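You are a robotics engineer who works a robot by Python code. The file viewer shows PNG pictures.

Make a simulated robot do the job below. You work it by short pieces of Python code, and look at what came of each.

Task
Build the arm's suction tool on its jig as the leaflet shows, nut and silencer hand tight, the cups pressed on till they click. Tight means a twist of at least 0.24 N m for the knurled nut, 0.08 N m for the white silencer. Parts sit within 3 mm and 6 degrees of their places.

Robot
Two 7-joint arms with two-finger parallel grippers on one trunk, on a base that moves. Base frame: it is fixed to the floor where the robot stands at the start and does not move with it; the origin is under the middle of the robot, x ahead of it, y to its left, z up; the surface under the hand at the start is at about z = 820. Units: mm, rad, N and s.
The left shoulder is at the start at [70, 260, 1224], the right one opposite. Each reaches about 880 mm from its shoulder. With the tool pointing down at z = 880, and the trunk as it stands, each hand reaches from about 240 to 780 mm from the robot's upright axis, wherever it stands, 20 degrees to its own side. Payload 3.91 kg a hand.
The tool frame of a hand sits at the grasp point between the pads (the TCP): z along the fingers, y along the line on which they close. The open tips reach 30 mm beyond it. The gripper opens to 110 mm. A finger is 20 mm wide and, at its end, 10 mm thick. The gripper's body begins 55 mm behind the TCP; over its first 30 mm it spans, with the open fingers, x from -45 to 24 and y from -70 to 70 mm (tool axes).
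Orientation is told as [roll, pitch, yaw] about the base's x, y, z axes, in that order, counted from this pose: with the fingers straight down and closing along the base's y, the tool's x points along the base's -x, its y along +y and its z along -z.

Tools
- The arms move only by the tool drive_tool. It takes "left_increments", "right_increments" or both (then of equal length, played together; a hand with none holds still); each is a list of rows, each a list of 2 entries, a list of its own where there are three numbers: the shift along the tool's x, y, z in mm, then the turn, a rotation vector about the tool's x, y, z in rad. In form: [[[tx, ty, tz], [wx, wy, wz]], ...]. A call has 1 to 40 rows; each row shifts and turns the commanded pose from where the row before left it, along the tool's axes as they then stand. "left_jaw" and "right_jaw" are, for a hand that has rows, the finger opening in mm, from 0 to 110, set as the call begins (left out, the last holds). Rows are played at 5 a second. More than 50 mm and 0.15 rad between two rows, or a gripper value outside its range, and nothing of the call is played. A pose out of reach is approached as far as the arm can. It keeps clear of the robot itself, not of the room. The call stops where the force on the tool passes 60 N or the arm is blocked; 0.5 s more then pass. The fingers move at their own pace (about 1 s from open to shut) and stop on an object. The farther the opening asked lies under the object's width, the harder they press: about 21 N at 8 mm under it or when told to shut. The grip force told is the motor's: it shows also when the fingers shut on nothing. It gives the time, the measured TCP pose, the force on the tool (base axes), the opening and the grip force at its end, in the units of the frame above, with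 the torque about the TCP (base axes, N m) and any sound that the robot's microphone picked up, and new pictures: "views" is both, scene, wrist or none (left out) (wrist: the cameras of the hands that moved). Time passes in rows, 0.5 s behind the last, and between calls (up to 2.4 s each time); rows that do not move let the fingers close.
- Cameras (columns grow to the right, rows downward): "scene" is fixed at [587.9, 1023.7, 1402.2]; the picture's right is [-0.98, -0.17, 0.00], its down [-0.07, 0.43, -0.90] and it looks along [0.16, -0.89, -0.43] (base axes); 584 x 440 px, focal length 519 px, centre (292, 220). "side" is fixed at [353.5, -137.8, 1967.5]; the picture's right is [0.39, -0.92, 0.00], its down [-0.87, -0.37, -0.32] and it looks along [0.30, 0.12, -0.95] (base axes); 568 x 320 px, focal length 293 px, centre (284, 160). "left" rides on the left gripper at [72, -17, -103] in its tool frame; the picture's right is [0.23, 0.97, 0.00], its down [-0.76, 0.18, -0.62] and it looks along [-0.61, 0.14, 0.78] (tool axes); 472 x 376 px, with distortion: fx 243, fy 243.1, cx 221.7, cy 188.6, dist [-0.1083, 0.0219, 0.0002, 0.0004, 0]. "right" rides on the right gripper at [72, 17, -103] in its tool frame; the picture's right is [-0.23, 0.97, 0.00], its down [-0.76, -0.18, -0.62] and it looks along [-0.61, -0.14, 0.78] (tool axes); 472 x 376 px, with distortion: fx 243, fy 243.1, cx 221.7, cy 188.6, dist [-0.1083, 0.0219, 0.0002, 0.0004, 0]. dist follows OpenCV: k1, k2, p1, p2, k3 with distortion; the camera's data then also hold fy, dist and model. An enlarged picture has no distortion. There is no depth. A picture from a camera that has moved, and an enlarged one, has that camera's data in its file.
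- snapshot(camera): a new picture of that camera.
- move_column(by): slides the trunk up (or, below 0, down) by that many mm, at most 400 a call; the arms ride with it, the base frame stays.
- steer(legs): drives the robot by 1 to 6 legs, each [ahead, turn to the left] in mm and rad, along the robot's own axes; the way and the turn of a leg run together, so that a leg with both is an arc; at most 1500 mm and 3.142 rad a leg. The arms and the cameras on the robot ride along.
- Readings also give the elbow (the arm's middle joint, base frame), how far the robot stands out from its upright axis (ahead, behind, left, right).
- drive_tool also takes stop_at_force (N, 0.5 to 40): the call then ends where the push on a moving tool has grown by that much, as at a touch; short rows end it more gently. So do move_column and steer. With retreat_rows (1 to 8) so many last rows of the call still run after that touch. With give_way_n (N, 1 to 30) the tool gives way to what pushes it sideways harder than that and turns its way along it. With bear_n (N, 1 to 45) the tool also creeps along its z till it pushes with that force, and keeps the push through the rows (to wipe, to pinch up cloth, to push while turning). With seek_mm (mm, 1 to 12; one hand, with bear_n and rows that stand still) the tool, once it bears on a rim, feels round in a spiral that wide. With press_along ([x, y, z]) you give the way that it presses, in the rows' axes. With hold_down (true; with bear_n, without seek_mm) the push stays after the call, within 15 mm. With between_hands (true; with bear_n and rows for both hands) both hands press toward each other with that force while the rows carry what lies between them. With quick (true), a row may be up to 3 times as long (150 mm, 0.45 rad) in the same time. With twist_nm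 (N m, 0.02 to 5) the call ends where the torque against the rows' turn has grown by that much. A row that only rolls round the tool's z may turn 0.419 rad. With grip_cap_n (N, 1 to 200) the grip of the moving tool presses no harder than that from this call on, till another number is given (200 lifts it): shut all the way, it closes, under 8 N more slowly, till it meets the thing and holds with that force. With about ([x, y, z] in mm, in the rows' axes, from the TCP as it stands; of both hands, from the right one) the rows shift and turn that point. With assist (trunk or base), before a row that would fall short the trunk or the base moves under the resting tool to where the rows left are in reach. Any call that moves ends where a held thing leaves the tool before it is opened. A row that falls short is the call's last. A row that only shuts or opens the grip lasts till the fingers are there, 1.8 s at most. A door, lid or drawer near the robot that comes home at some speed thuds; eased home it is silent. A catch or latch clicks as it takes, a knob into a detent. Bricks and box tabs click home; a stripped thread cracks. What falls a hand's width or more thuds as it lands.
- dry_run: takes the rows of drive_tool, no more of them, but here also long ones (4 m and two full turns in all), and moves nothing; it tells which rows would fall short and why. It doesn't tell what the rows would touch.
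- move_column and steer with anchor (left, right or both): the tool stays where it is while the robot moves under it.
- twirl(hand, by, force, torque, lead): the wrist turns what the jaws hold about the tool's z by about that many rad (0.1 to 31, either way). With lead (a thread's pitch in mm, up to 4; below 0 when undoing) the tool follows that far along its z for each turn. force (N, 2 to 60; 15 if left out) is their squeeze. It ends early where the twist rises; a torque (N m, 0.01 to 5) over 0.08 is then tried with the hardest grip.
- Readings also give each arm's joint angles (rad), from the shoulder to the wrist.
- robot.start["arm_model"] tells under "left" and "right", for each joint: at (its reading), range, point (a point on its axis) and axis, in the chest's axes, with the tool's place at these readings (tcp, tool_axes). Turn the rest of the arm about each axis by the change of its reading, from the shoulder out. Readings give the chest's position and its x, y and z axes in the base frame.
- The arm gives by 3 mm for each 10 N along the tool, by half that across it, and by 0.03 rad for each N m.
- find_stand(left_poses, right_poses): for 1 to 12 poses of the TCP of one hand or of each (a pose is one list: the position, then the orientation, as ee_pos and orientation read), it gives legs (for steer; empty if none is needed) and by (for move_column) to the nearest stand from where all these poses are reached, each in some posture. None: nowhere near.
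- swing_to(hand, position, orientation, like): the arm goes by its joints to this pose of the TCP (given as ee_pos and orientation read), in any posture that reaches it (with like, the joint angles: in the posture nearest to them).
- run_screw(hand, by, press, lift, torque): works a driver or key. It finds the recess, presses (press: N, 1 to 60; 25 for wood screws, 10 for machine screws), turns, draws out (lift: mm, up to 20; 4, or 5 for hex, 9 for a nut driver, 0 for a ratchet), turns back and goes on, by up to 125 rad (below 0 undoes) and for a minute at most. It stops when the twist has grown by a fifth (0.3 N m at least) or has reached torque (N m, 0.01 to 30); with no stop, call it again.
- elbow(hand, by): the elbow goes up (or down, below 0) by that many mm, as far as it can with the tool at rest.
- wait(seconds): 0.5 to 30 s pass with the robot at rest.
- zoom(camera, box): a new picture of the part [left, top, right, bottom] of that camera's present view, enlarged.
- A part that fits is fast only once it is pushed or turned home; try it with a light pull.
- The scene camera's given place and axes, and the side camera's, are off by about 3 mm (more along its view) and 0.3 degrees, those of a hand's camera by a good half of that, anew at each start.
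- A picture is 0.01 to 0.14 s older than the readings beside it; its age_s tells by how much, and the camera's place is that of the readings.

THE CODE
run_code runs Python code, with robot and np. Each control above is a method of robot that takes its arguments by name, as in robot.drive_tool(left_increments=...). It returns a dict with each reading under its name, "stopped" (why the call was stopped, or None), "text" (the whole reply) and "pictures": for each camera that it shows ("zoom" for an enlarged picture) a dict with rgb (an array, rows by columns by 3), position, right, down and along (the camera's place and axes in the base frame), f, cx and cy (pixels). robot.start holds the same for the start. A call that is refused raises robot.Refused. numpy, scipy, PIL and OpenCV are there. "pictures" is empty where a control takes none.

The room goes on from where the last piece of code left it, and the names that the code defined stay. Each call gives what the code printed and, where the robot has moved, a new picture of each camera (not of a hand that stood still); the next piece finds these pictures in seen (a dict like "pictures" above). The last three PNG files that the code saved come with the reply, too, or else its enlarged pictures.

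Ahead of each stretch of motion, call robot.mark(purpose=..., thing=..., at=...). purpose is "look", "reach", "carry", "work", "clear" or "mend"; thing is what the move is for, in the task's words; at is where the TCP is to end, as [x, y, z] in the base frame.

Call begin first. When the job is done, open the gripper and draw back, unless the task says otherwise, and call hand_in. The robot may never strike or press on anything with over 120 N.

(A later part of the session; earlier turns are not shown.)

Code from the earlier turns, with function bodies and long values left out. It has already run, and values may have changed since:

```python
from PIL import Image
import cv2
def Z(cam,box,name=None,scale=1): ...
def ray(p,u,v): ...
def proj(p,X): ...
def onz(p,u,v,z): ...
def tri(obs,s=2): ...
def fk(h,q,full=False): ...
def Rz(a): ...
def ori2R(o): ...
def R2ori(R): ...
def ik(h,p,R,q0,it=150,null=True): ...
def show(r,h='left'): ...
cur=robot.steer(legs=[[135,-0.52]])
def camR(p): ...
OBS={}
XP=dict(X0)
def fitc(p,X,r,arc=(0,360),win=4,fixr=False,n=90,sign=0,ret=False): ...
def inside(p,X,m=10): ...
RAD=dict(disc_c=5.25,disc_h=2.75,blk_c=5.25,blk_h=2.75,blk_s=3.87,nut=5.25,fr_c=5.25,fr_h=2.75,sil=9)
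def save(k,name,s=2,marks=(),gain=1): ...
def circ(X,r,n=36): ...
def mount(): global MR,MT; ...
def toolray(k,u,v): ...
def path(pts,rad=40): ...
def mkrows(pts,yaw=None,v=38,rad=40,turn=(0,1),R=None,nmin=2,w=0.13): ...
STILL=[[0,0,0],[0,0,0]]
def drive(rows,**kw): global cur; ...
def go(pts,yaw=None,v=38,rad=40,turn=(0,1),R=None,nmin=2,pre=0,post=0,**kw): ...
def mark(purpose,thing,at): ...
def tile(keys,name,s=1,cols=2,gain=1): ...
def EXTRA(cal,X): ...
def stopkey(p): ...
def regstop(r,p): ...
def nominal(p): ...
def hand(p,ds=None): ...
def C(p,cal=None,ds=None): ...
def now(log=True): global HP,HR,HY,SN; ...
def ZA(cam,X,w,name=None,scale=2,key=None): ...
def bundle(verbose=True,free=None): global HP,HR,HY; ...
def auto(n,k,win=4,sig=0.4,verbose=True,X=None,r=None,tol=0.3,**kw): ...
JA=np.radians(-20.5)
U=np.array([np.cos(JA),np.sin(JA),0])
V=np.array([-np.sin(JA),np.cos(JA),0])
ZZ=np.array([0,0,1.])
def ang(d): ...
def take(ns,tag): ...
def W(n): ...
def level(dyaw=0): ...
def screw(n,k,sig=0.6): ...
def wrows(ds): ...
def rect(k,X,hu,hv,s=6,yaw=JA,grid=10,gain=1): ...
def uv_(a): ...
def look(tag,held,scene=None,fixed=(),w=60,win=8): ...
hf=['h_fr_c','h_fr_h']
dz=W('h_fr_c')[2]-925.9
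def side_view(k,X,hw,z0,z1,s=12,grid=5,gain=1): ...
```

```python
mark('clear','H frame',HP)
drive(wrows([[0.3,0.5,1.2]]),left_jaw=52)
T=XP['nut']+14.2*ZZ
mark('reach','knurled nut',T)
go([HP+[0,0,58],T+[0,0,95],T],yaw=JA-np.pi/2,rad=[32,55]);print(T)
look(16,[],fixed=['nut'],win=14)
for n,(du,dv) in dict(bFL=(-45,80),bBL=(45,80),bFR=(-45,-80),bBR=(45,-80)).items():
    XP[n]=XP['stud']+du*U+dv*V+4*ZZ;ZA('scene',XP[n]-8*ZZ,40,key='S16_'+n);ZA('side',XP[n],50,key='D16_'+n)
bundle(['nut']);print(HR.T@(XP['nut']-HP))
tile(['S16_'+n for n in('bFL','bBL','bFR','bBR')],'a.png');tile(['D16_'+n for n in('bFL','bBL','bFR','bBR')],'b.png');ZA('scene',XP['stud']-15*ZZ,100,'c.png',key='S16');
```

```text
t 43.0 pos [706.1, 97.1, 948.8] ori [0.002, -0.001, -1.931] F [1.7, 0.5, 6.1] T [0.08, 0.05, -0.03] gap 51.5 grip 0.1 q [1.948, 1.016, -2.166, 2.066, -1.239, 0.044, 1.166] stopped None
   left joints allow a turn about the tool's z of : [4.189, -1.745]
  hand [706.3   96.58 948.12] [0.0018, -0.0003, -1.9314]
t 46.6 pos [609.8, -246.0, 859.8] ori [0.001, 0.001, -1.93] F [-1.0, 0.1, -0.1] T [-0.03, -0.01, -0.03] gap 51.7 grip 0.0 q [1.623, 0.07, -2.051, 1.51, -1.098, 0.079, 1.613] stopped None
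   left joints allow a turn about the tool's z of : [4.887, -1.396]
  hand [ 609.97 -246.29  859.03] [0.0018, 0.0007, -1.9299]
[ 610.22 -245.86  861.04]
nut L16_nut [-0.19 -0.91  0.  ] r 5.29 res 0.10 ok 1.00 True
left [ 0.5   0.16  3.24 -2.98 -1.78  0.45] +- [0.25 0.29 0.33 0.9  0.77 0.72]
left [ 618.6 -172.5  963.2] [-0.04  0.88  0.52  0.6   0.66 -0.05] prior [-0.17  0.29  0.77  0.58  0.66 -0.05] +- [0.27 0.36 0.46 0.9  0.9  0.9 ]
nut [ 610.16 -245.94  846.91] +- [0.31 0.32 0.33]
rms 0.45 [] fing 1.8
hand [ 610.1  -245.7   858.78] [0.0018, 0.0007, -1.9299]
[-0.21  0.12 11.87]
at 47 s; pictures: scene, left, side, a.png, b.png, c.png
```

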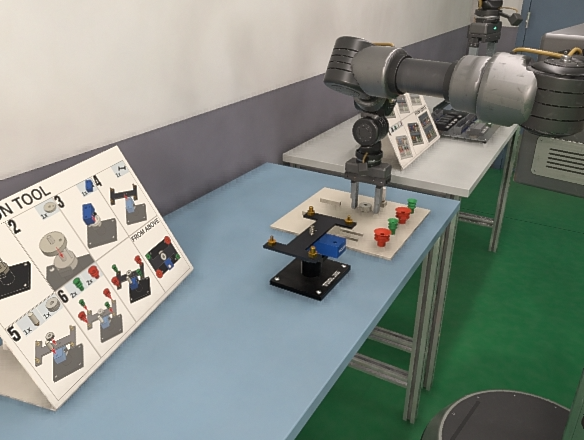

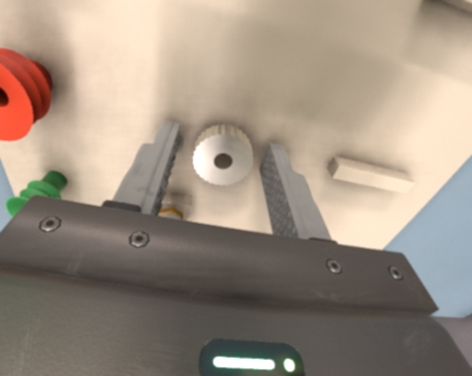

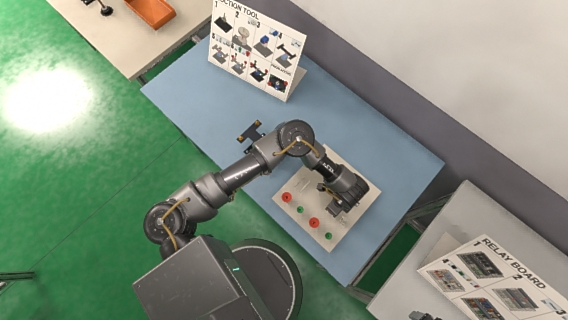

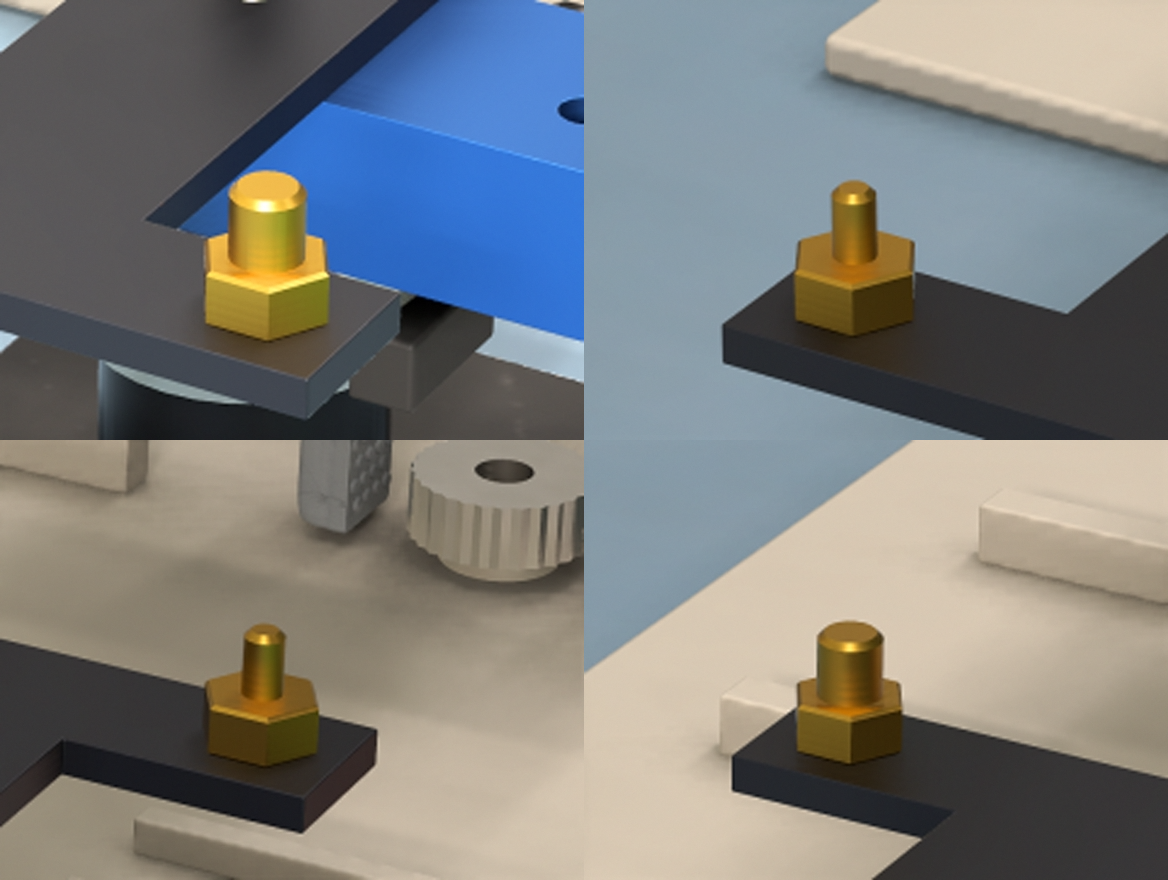

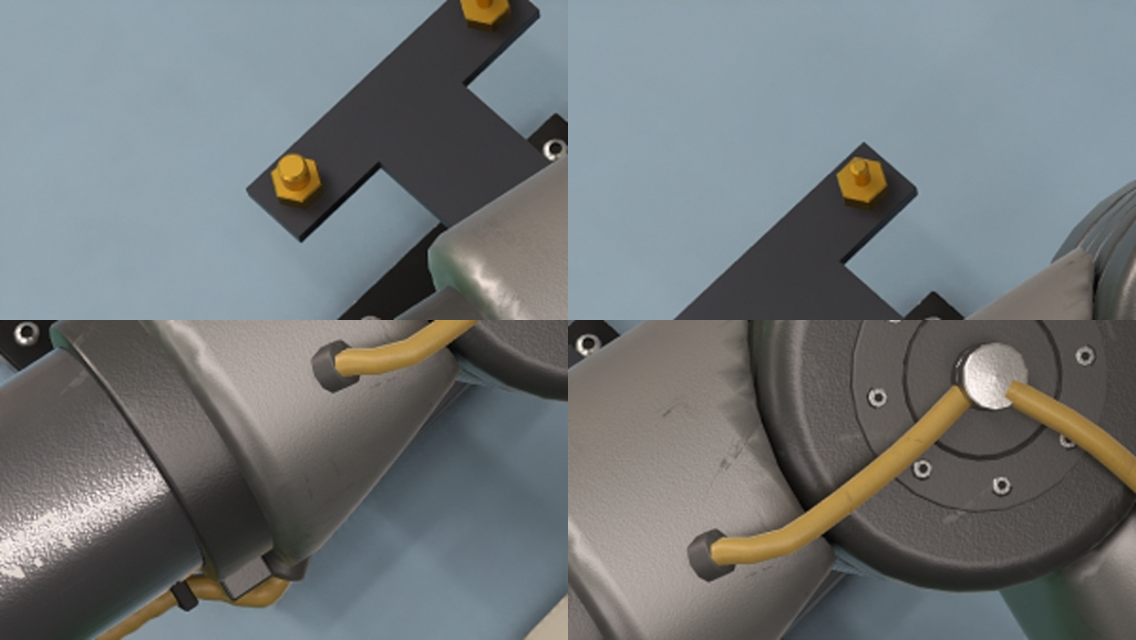

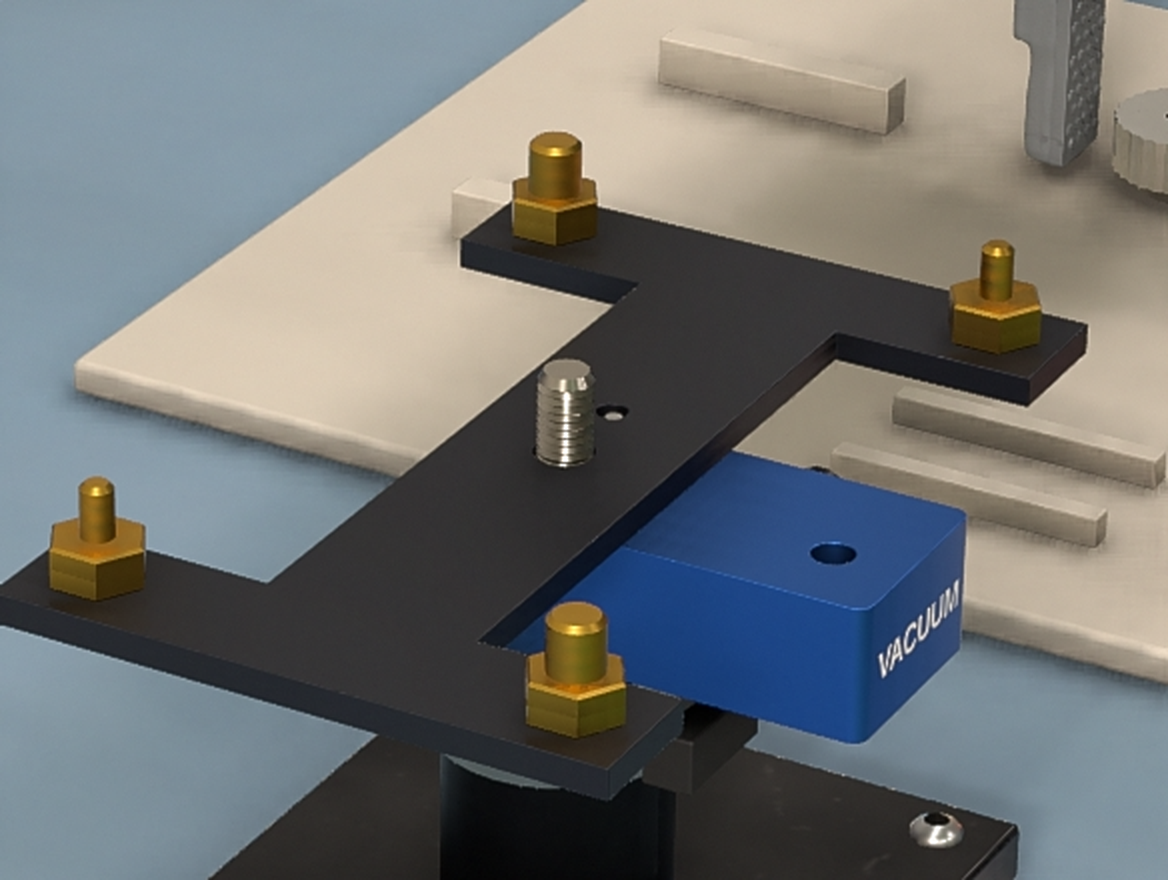

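```python
drive([[[-0.2,0.1,-2.6],[0,0,0]]])
drive([STILL],left_jaw=22)
assert 30<cur['left_finger_gap']<37
take(['nut'],'');RG=HR.copy();print(XP['h_nut'])
ZA('left',XP['nut'],78,key='L17');o=fitc('L17',XP['nut'],5.3,win=14);XP['h_nut']=HR.T@(o[0]-HP);print(XP['h_nut'])
RT=level(0)
T=XP['stud']+(17+5)*ZZ-RT@XP['h_nut']
mark('carry','knurled nut',T)
go([HP+[0,0,130],T+[0,0,22],T],R=RT,rad=[70,20],post=1);print(T,R2ori(RT).tolist())
look(18,['h_nut'],win=14,fixed=['port'])
bundle(['h_nut','stud']);print(W('h_nut')-XP['stud'])
save('S18_h_nut','a.png',marks=[XP['stud']+np.arange(-40,35,3)[:,None]*ZZ])
```

```text
t 47.1 pos [609.3, -246.2, 864.1] ori [0.003, 0.001, -1.93] F [0.7, -0.6, -0.3] T [-0.01, -0.02, 0.02] gap 51.7 grip 0.0 q [1.628, 0.072, -2.047, 1.513, -1.101, 0.08, 1.616] stopped None
   left joints allow a turn about the tool's z of : [4.887, -1.396]
  hand [ 609.92 -245.7   862.94] [0.003, 0.0006, -1.9301]
t 47.9 pos [609.5, -246.3, 864.0] ori [-0.007, -0.005, -1.93] F [-0.1, 0.4, -0.1] T [-0.03, -0.02, 0.0] gap 33.1 grip 20.9 q [1.627, 0.073, -2.046, 1.51, -1.1, 0.087, 1.609] stopped None
   left_mean force : [-0.09, -0.2, -0.06]
   right_mean force : [-0.04, 0.05, 0.08]
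   left joints allow a turn about the tool's z of : [4.887, -1.396]
  hand [ 609.76 -246.35  862.71] [-0.0065, -0.0051, -1.9303]
[ 0.6   0.33 15.79]
[-0.59 -0.43 15.8 ]
t 51.8 pos [705.9, 99.1, 980.6] ori [-0.007, -0.005, -1.93] F [-0.5, -0.2, -0.6] T [-0.01, 0.01, -0.04] gap 33.1 grip 21.0 q [2.012, 1.031, -2.128, 2.086, -1.311, 0.115, 1.173] stopped None
   left joints allow a turn about the tool's z of : [4.189, -1.745]
  hand [706.31  98.65 980.4 ] [-0.0066, -0.0051, -1.9303]
[707.07  97.63 979.71] [-0.006504038110201282, -0.005090162300544598, -1.9303034066098697]
j1 L18_j1 no blob
j2 L18_j2 [-0.12 -0.06  0.  ] size 1.05 True
j3 L18_j3 [ 0.09 -0.04  0.  ] size 1.05 True
j4 L18_j4 no blob
h_nut L18_h_nut [0.03 0.03 0.  ] r 5.32 res 0.09 ok 1.00 True
port L18_port [-0.3  -0.36  0.  ] r 4.02 res 0.21 ok 1.00 True
h_nut S18_h_nut [-0.05  0.34  0.  ] r 5.28 res 0.10 ok 1.00 True
left [ 0.46  0.15  3.27 -2.86 -1.65  0.53] +- [0.25 0.29 0.33 0.9  0.76 0.71]
left [ 716.3  172.5 1084.9] [-0.51  0.49 -0.46  0.19 -0.39 -0.26] prior [-0.41  0.45  0.2   0.22  0.37  0.27] +- [0.21 0.22 0.25 0.79 0.69 0.74]
h_nut [-0.08 -0.57 15.03] +- [0.29 0.22 0.36]
stud [706.32  97.17 941.93] +- [0.26 0.28 0.19]
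rms 0.45 [] fing 1.8
hand [706.21  98.69 979.75] [-0.0058, -0.0048, -1.9308]
[-0.77  1.61 22.79]
at 52 s; pictures: scene, left, side, a.png
```

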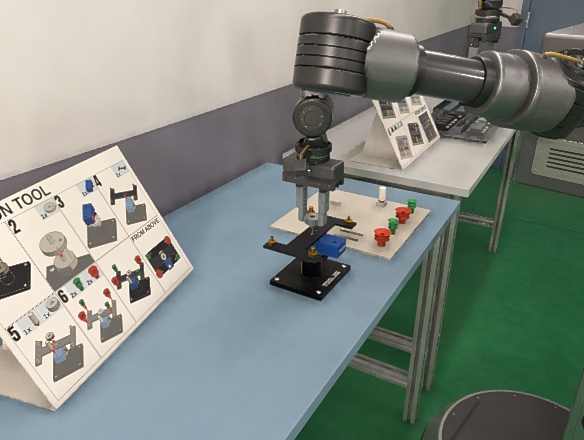

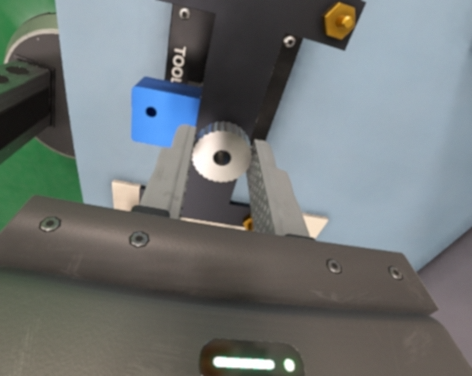

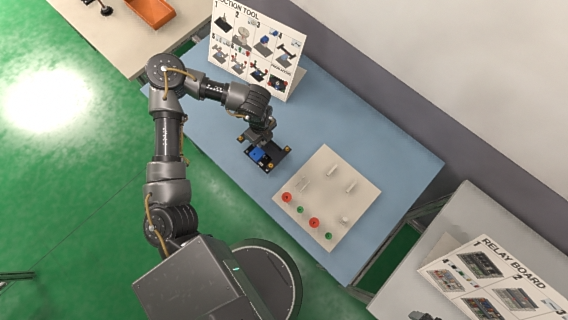

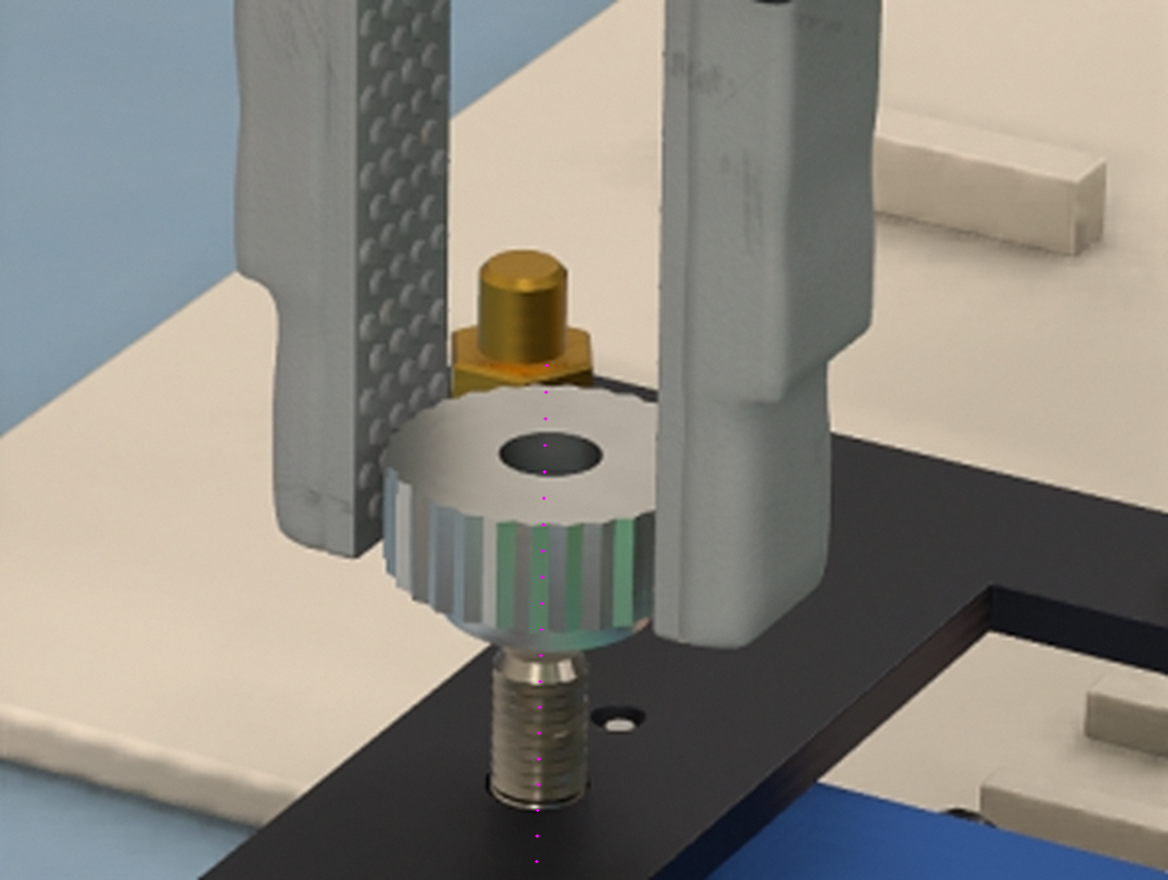

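```python
e=XP['stud']-W('h_nut')
mark('carry','knurled nut',HP+[e[0],e[1],-9])
rows=wrows([[e[0]*.7,e[1]*.7,-1.5],[e[0]*.3,e[1]*.3,-2],[0,0,-2]]+[[0,0,-1.3]]*13)
rows[0][1]=(HR.T@[0.002,0.002,0]).tolist()
drive(rows,stop_at_force=5)
look(19,['h_nut'],win=8,fixed=['port'])
bundle(['h_nut','stud']);print(W('h_nut')-XP['stud'])
save('S19_h_nut','a.png',marks=[XP['stud']+np.arange(-40,35,3)[:,None]*ZZ]);save('L19_h_nut','b.png',marks=[circ(XP['stud'],3.95)])
```

```text
t 54.7 pos [706.8, 97.9, 965.4] ori [-0.007, -0.005, -1.93] F [-0.8, 0.0, -1.5] T [0.03, -0.04, 0.03] gap 33.1 grip 21.5 q [1.97, 1.026, -2.131, 2.073, -1.285, 0.082, 1.168] stopped stopped in row 12 (left hand): the force on the tool changed by as much as was asked; the commanded pose now lies on the row's line, as far along as the tool got
   left joints allow a turn about the tool's z of : [4.189, -1.745]
   stopped in row 12 (left hand) : the force on the tool changed by as much as was asked; the commanded pose now lies on the row's line, as far along as the tool got
  hand [707.57  97.42 964.89] [-0.0058, -0.004, -1.9303]
j1 L19_j1 no blob
j2 L19_j2 [0.56 0.   0.  ] size 1.05 True
j3 L19_j3 [ 0.78 -0.03  0.  ] size 1.05 True
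j4 L19_j4 no blob
h_nut L19_h_nut [0.06 0.2  0.  ] r 5.28 res 0.10 ok 1.00 True
port L19_port [ 0.38 -0.18  0.  ] r 4.01 res 0.21 ok 1.00 True
h_nut S19_h_nut [-0.9   1.64  0.  ] r 5.26 res 0.09 ok 1.00 True
left [ 0.44  0.16  3.29 -2.8  -1.66  0.61] +- [0.25 0.29 0.33 0.89 0.76 0.71]
left [ 717.7  171.1 1069.2] [-1.38  0.41 -0.09 -0.25  1.36  0.22] prior [-0.77  0.48  0.51 -0.47  1.47  0.28] +- [0.19 0.2  0.21 0.75 0.67 0.7 ]
h_nut [-0.12 -0.56 15.24] +- [0.27 0.22 0.3 ]
stud [706.36  97.14 941.94] +- [0.26 0.27 0.19]
rms 0.49 [(('h_nut', 'L19_h_nut'), [-0.2, 1.0])] fing 1.8
hand [706.97  97.36 964.29] [-0.0058, -0.0038, -1.9303]
[-0.06  0.28  7.11]
at 55 s; pictures: scene, left, side, a.png, b.png
```

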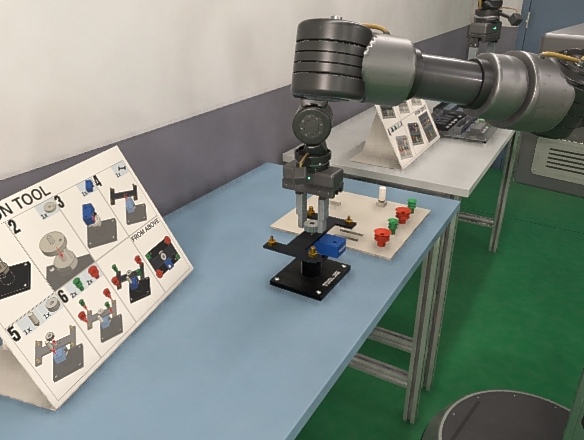

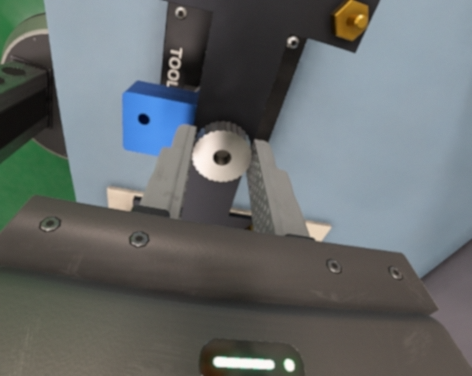

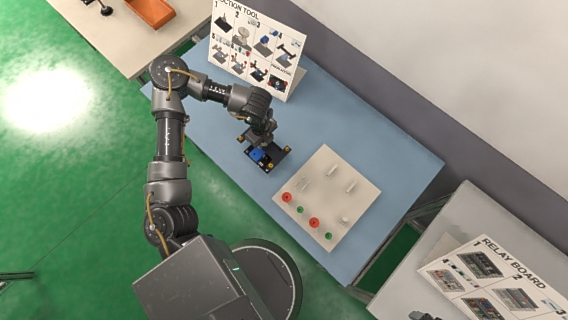

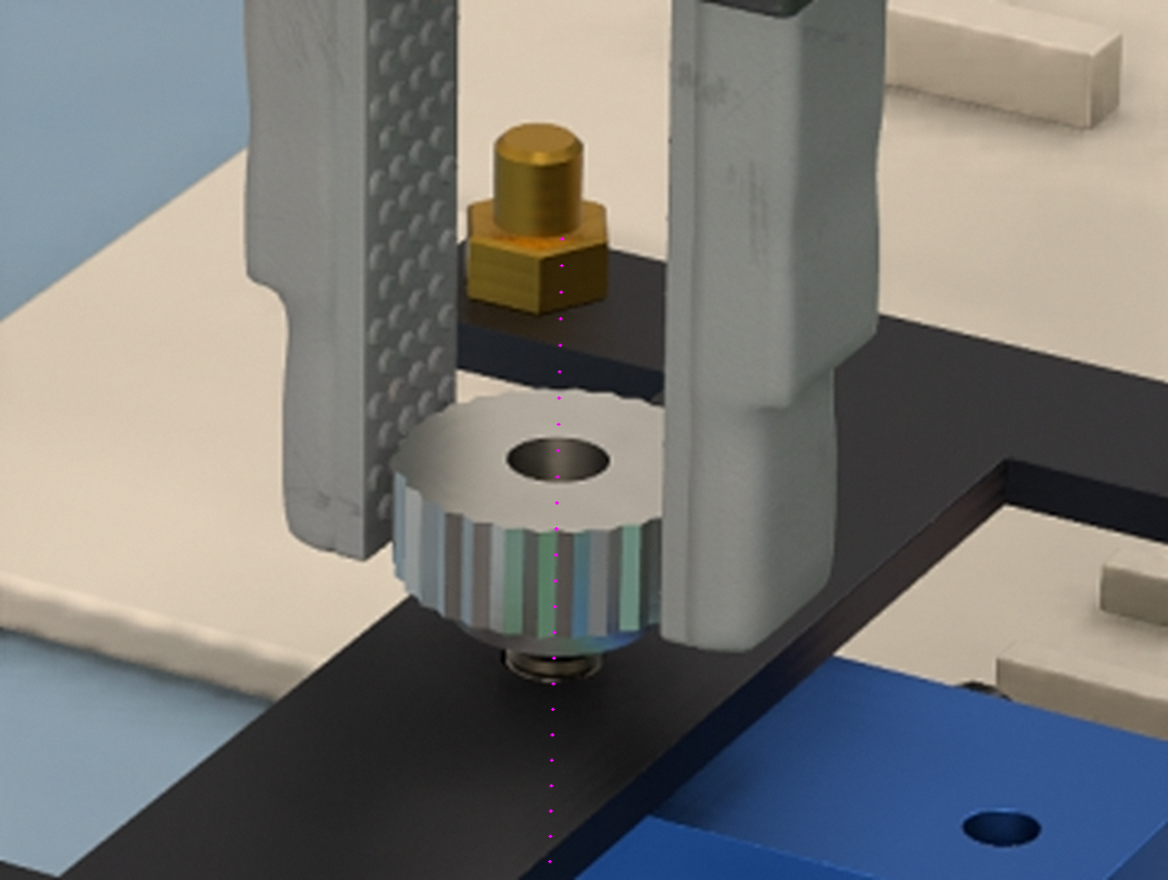

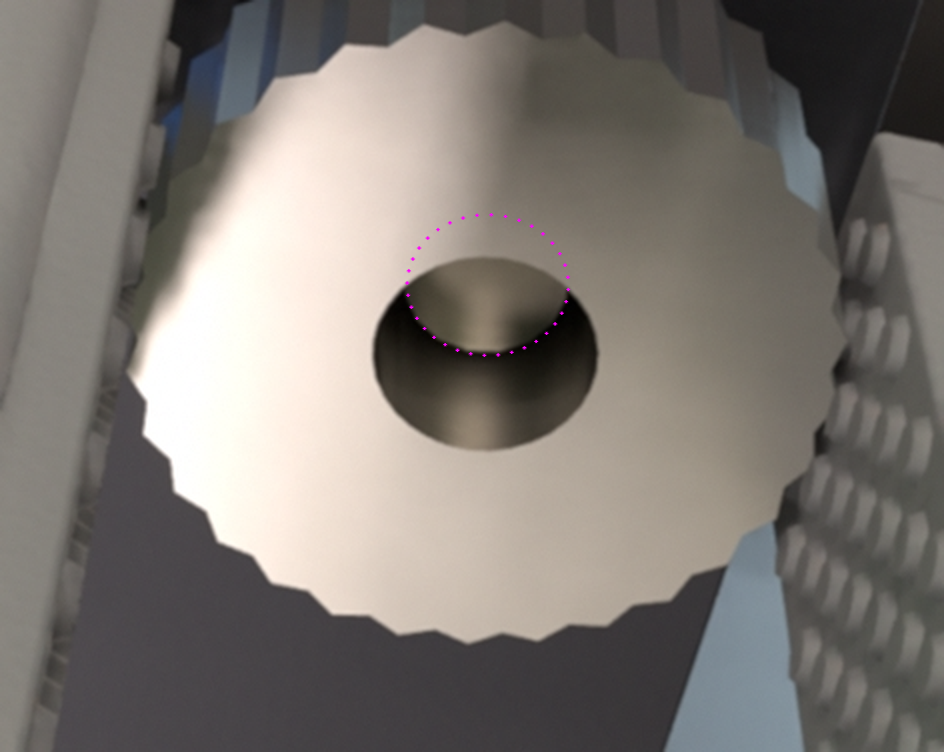

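```python
mark('work','knurled nut',HP-[0,0,3])
cur=robot.twirl(hand='left',by=12.57,force=15,torque=0.33,lead=1.5);show(cur);print(now())
p=ZA('scene',XP['stud'],50,'a.png',key='S20')
def height(k,X,r,zs,**kw):
    """height of a circle known to lie on the upright through X"""
    best=None
    for z in zs:
        o=fitc(k,np.r_[X[:2],z],r,**kw)
        if o and abs(o[1]-r)<0.5 and (best is None or o[2]+1-o[3]<best[2]+1-best[3]):best=o
    if best is None:return None
    o,d=ray(C(k),*proj(C(k),best[0]));t=((X-o)[:2]@d[:2])/(d[:2]@d[:2]);Y=o+t*d
    return round(Y[2],2),(Y-X)[:2].round(2),np.round(best[1:],2)
print(height('S20',XP['stud'],5.27,np.arange(942,951,1.)))
```

```text
t 80.8 pos [707.5, 96.4, 962.2] ori [0.004, -0.004, 1.208] F [0.6, 0.0, 0.5] T [0.01, 0.0, 0.0] gap 51.5 grip 0.1 q [1.747, 1.066, -1.808, 2.063, -1.461, 0.037, -1.99] stopped None
   left_mean force : [0.26, -0.06, 0.22]
   right_mean force : [0.02, -0.06, -0.02]
   fingers rolled : 12.566
   strokes : 5
(array([706.51,  96.85, 961.64]), array([ 0.  , -0.  ,  1.21]))
(np.float64(945.91), array([-0.08, -0.01]), array([5.3 , 0.1 , 0.97]))
at 81 s; pictures: scene, left, side, a.png
```

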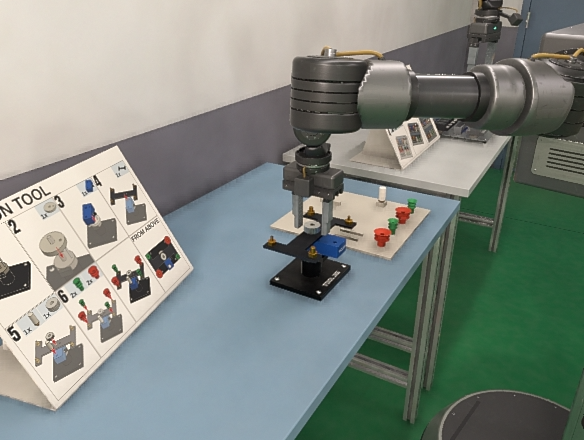

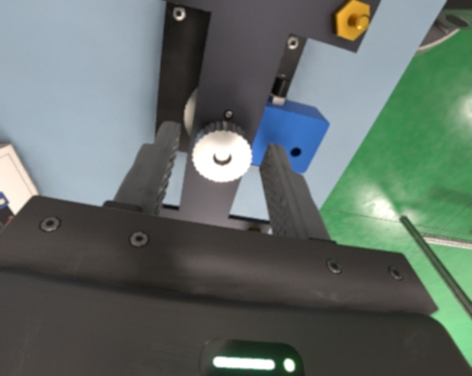

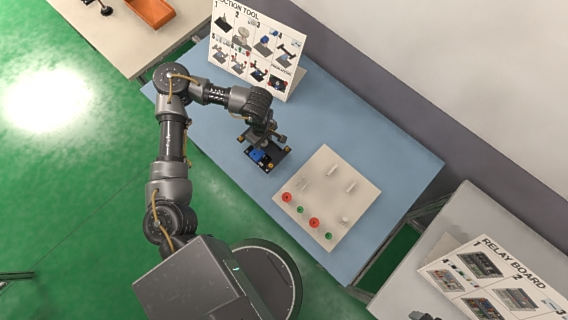

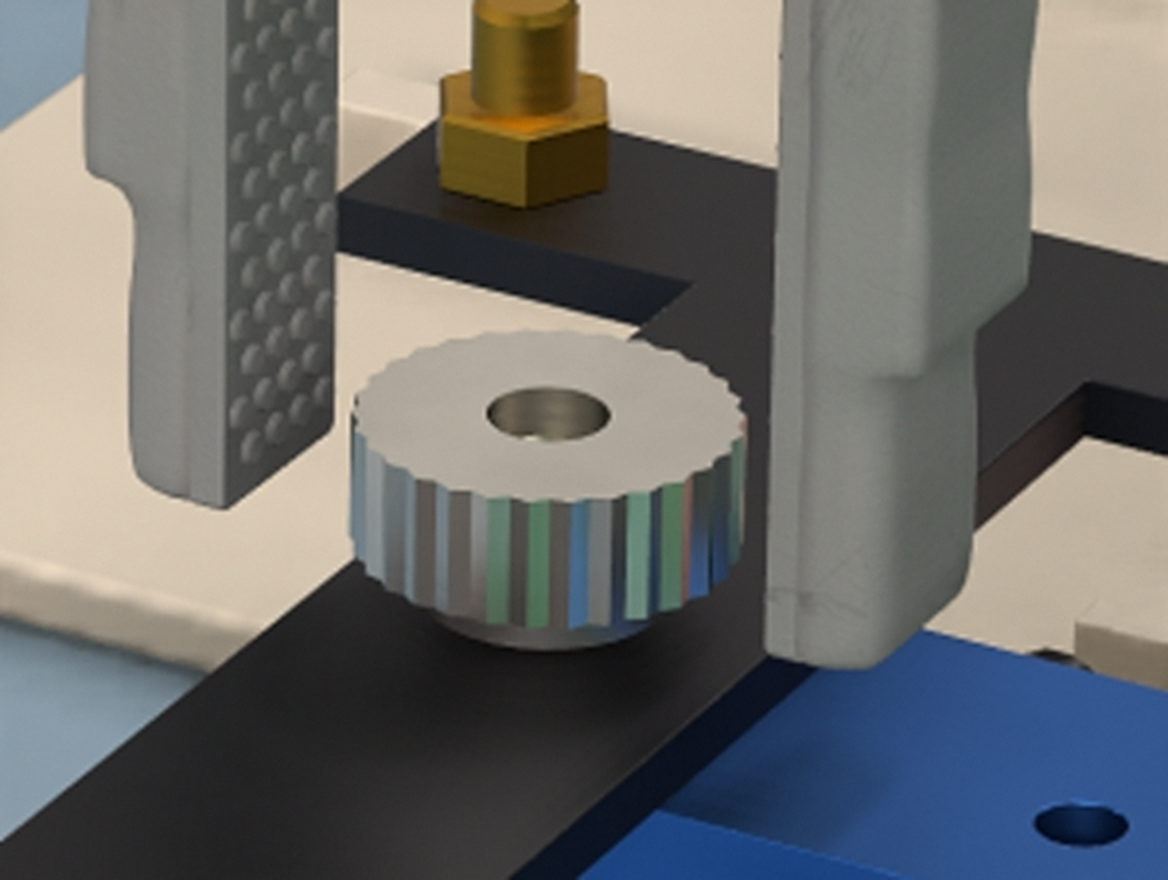

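```python
print(cur['text'][-400:])
mark('work','knurled nut',HP-[0,0,3])
cur=robot.twirl(hand='left',by=18,force=15,torque=0.33,lead=1.5);show(cur);print(now());print(cur['text'][-500:])
p=ZA('scene',XP['stud'],50,'a.png',key='S21')
print(height('S21',XP['stud'],5.27,np.arange(941,948,1.)))
```

```text
.1
right_joint angles: [-0.358, 2.559, 0.494, 2.138, -0.916, 0.675, 2.813]
right_elbow: [80.6, -534.6, 1519.1]
trunk travel left (down, up): [-735.0, 205.0]
robot x, y, heading: [125.4, -35.3, -0.528]
stands out: [492.0, 284.0, 651.0, 534.0]
chest position: [129.7, -34.6, 1225.7]
chest axes: [[0.8643, -0.503, -0.0003], [0.503, 0.8643, -0.0002], [0.0003, 0.0, 1.0]]
fingers rolled: 12.566
strokes: 5
t 116.4 pos [706.9, 98.2, 959.9] ori [0.0, -0.01, 1.239] F [0.3, -1.2, 0.3] T [-0.02, -0.01, 0.0] gap 51.3 grip 0.0 q [1.716, 1.065, -1.775, 2.061, -1.48, 0.023, -1.957] stopped the twist at the wrist rose to the torque asked for
   left_mean force : [-0.3, 0.25, 0.18]
   right_mean force : [0.02, 0.09, -0.18]
   fingers rolled : 12.444
   strokes : 6
(array([705.97,  97.3 , 958.58]), array([ 0.  , -0.01,  1.24]))
_finger_gap: 110.1
right_grasp_force: 0.0
right_joint angles: [-0.358, 2.559, 0.494, 2.138, -0.916, 0.675, 2.813]
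right_elbow: [80.6, -534.6, 1519.1]
trunk travel left (down, up): [-735.0, 205.0]
robot x, y, heading: [125.4, -35.3, -0.528]
stands out: [493.0, 284.0, 649.0, 535.0]
chest position: [129.5, -34.6, 1225.7]
chest axes: [[0.8643, -0.503, -0.0002], [0.503, 0.8643, -0.0001], [0.0002, 0.0, 1.0]]
fingers rolled: 12.444
strokes: 6
stopped: the twist at the wrist rose to the torque asked for
(np.float64(942.85), array([-0.08, -0.01]), array([5.3 , 0.12, 1.  ]))
at 116 s; pictures: scene, side, a.png
```

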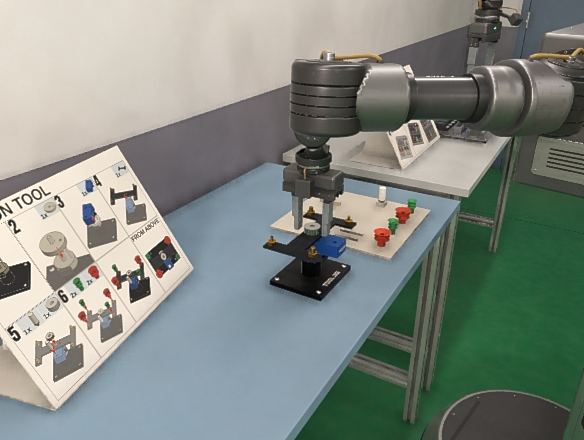

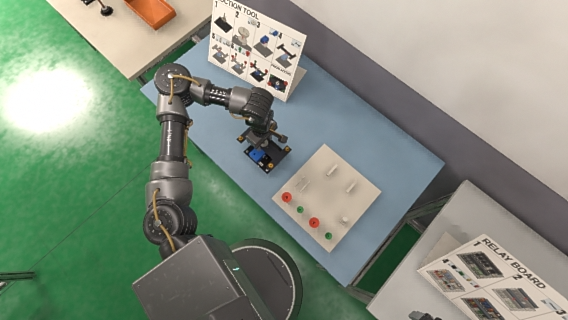

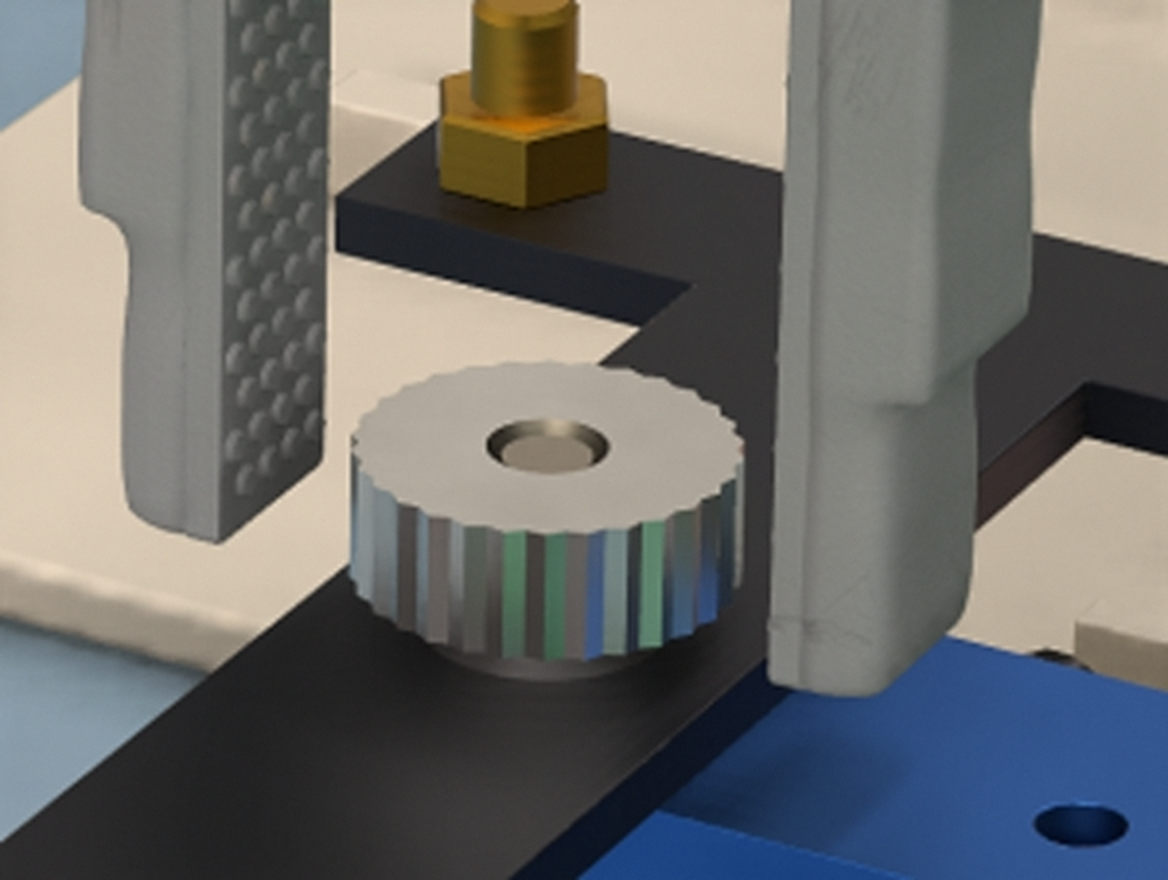

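```python
XP['nutT']=XP['stud']+ZZ;RAD['nutT']=5.28
look(21,[],fixed=['port','stud','nutT'],scene=['nutT'],win=7)
ZA('left',XP['bFR'],78,key='L21_bFR')
bundle(['port','stud','nutT'])
T=XP['sil']+1*ZZ
rows=mkrows([HP+[0,0,50],T+[0,0,100],T],yaw=3.2,rad=[25,50],turn=(0.05,0.9));print(len(rows),np.sum([r[1] for r in rows],0),robot.dry_run(left_increments=rows)['text'])
mark('reach','white silencer',T)
drive(rows);print(T)
look(22,[],fixed=['sil'],win=16)
bundle(['sil']);print(HR.T@(XP['sil']-HP))
save('L22_sil','a.png',marks=[circ(XP['sil'],9)]);save('L21_bFR','b.png');ZA('scene',XP['sil']-15*ZZ,50,'c.png',key='S22');
```

```text
j1 L21_j1 [ 0.13 -0.    0.  ] size 1.05 True
j2 L21_j2 no blob
j3 L21_j3 no blob
j4 L21_j4 [0.36 0.35 0.  ] size 1.05 True
port L21_port [-0.1  -0.24  0.  ] r 3.94 res 0.18 ok 1.00 True
stud L21_stud [-0.07  0.28  0.  ] r 4.03 res 0.19 ok 1.00 True
nutT L21_nutT [-0.07  0.2   0.  ] r 5.28 res 0.10 ok 1.00 True
nutT S21_nutT [-0.06  0.21  0.  ] r 5.29 res 0.10 ok 1.00 True
left [ 0.39  0.27  3.31 -2.15 -1.38  0.83] +- [0.21 0.25 0.3  0.74 0.67 0.67]
left [ 698.1   21.2 1061.5] [ 0.96  0.84  1.18  0.08  0.49 -2.27] prior [ 0.93  0.9   1.32  0.1  -0.19 -0.45] +- [0.35 0.37 0.21 0.83 0.79 0.82]
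nutT [706.3   97.25 942.9 ] +- [0.22 0.23 0.19]
port [657.7  115.13 919.86] +- [0.23 0.23 0.17]
stud [706.31  97.23 942.05] +- [0.22 0.22 0.19]
rms 0.51 [(('h_nut', 'L19_h_nut'), [-0.2, 1.0])] fing 1.9
hand [706.01  97.25 958.43] [0.0008, -0.0096, 1.2376]
21 [-0.01  0.01 -1.96] every row is in reach
t 121.1 pos [570.0, -289.4, 882.1] ori [-0.003, 0.001, -3.083] F [0.6, -0.5, -0.3] T [0.05, 0.02, 0.0] gap 51.3 grip 0.0 q [1.641, -0.058, -1.991, 1.447, -1.161, 0.12, 0.531] stopped None
   left joints allow a turn about the tool's z of : [3.84, -2.618]
  hand [ 570.28 -289.34  882.58] [-0.0037, 0.0012, -3.0822]
[ 567.9  -288.52  882.43]
sil L22_sil [-0.32 -0.1   0.  ] r 8.52 res 0.47 ok 0.82 False
left [ 0.39  0.27  3.31 -2.15 -1.38  0.83] +- [0.21 0.25 0.3  0.74 0.67 0.67]
sil [ 567.9  -288.52  881.43] +- [0.35 0.36 0.42]
rms 0.51 [(('h_nut', 'L19_h_nut'), [-0.2, 1.0])] fing 1.9
hand [ 570.28 -289.34  882.58] [-0.0037, 0.0012, -3.0822]
[-2.33 -0.96  1.15]
at 121 s; pictures: scene, left, side, a.png, b.png, c.png
```

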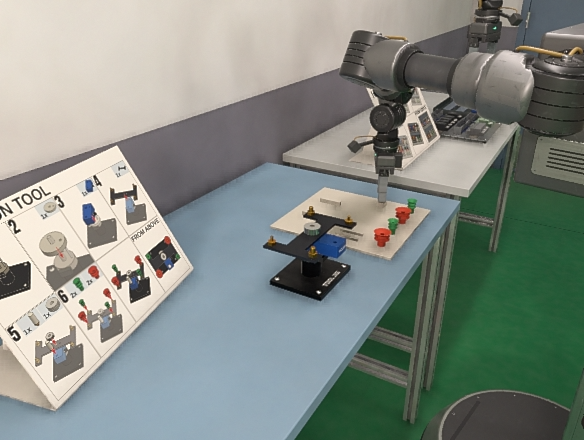

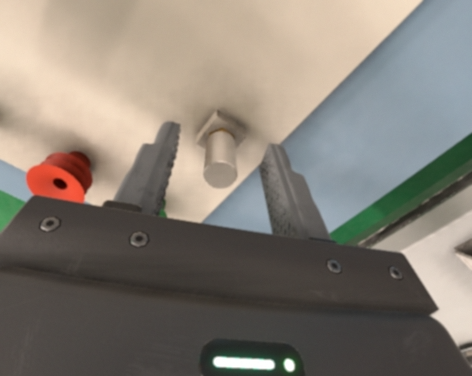

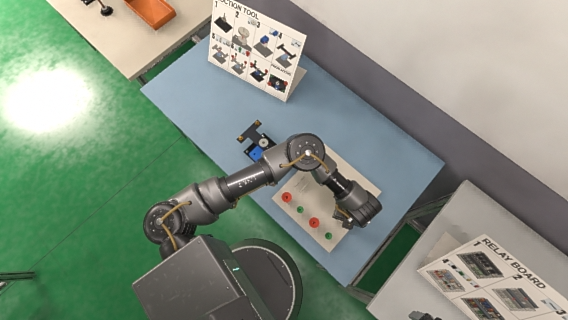

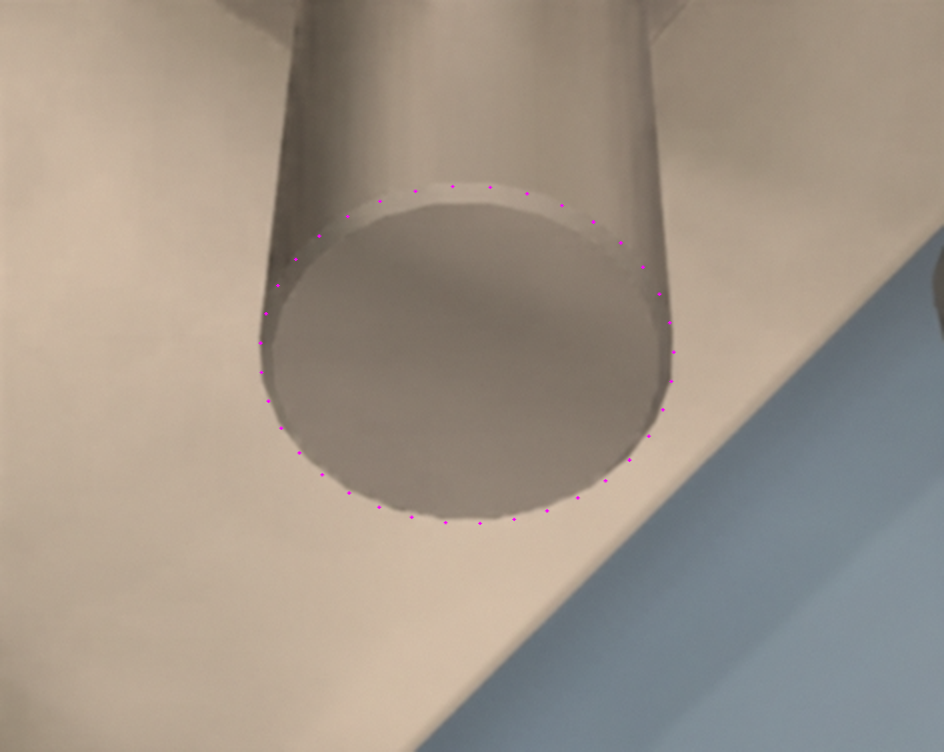

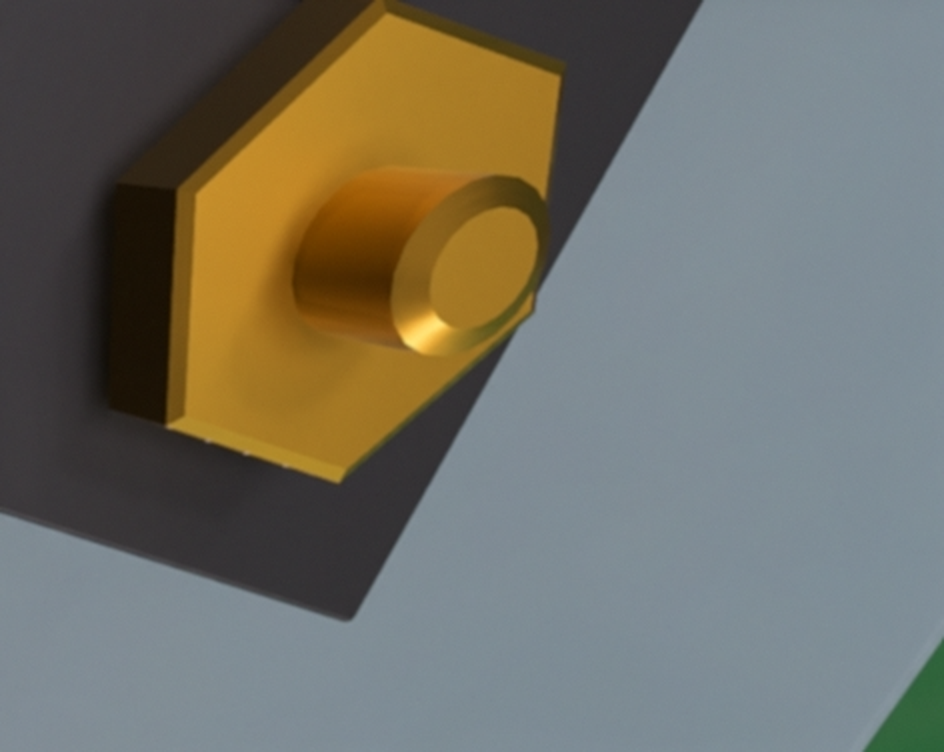

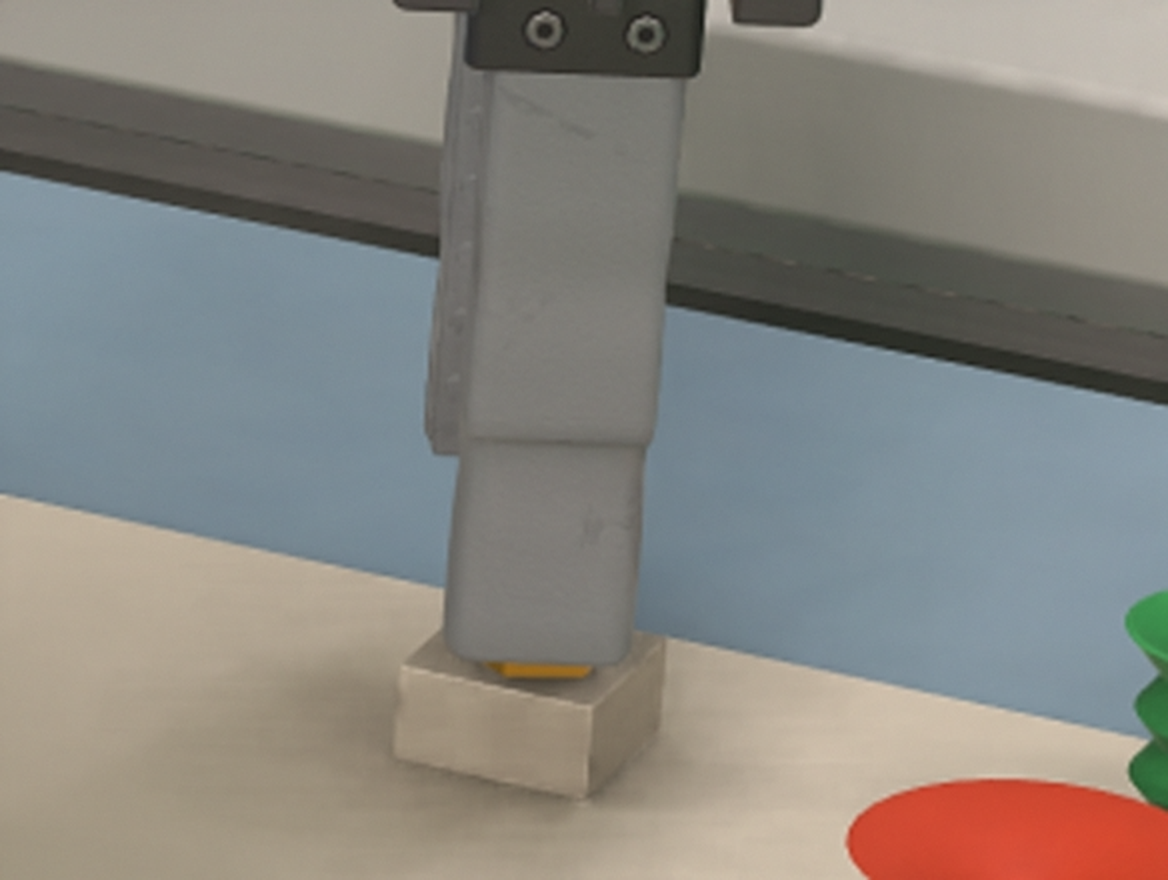

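```python
drive([[[-2.4,-0.4,0],[0,0,0]]],left_jaw=28)
RAD['sil']=8.5
ZA('left',XP['sil'],78,key='L23');o=fitc('L23',XP['sil'],8.5,win=14);print(HR.T@(o[0]-HP),o[1:])
save('L23','a.png',marks=[circ(o[0],8.5)])
```

```text
t 121.8 pos [567.3, -288.9, 882.7] ori [-0.003, 0.001, -3.083] F [-0.4, 0.1, 0.6] T [0.02, 0.0, -0.01] gap 28.7 grip 0.0 q [1.639, -0.061, -1.988, 1.456, -1.162, 0.115, 0.539] stopped None
   left joints allow a turn about the tool's z of : [3.84, -2.443]
  hand [ 566.65 -289.12  882.17] [-0.0039, 0.002, -3.0829]
[ 0.67 -0.92  0.74] (np.float64(8.467319984833564), np.float64(0.4288143148590668), np.float64(0.8888888888888888))
at 122 s; pictures: scene, left, side, a.png
```

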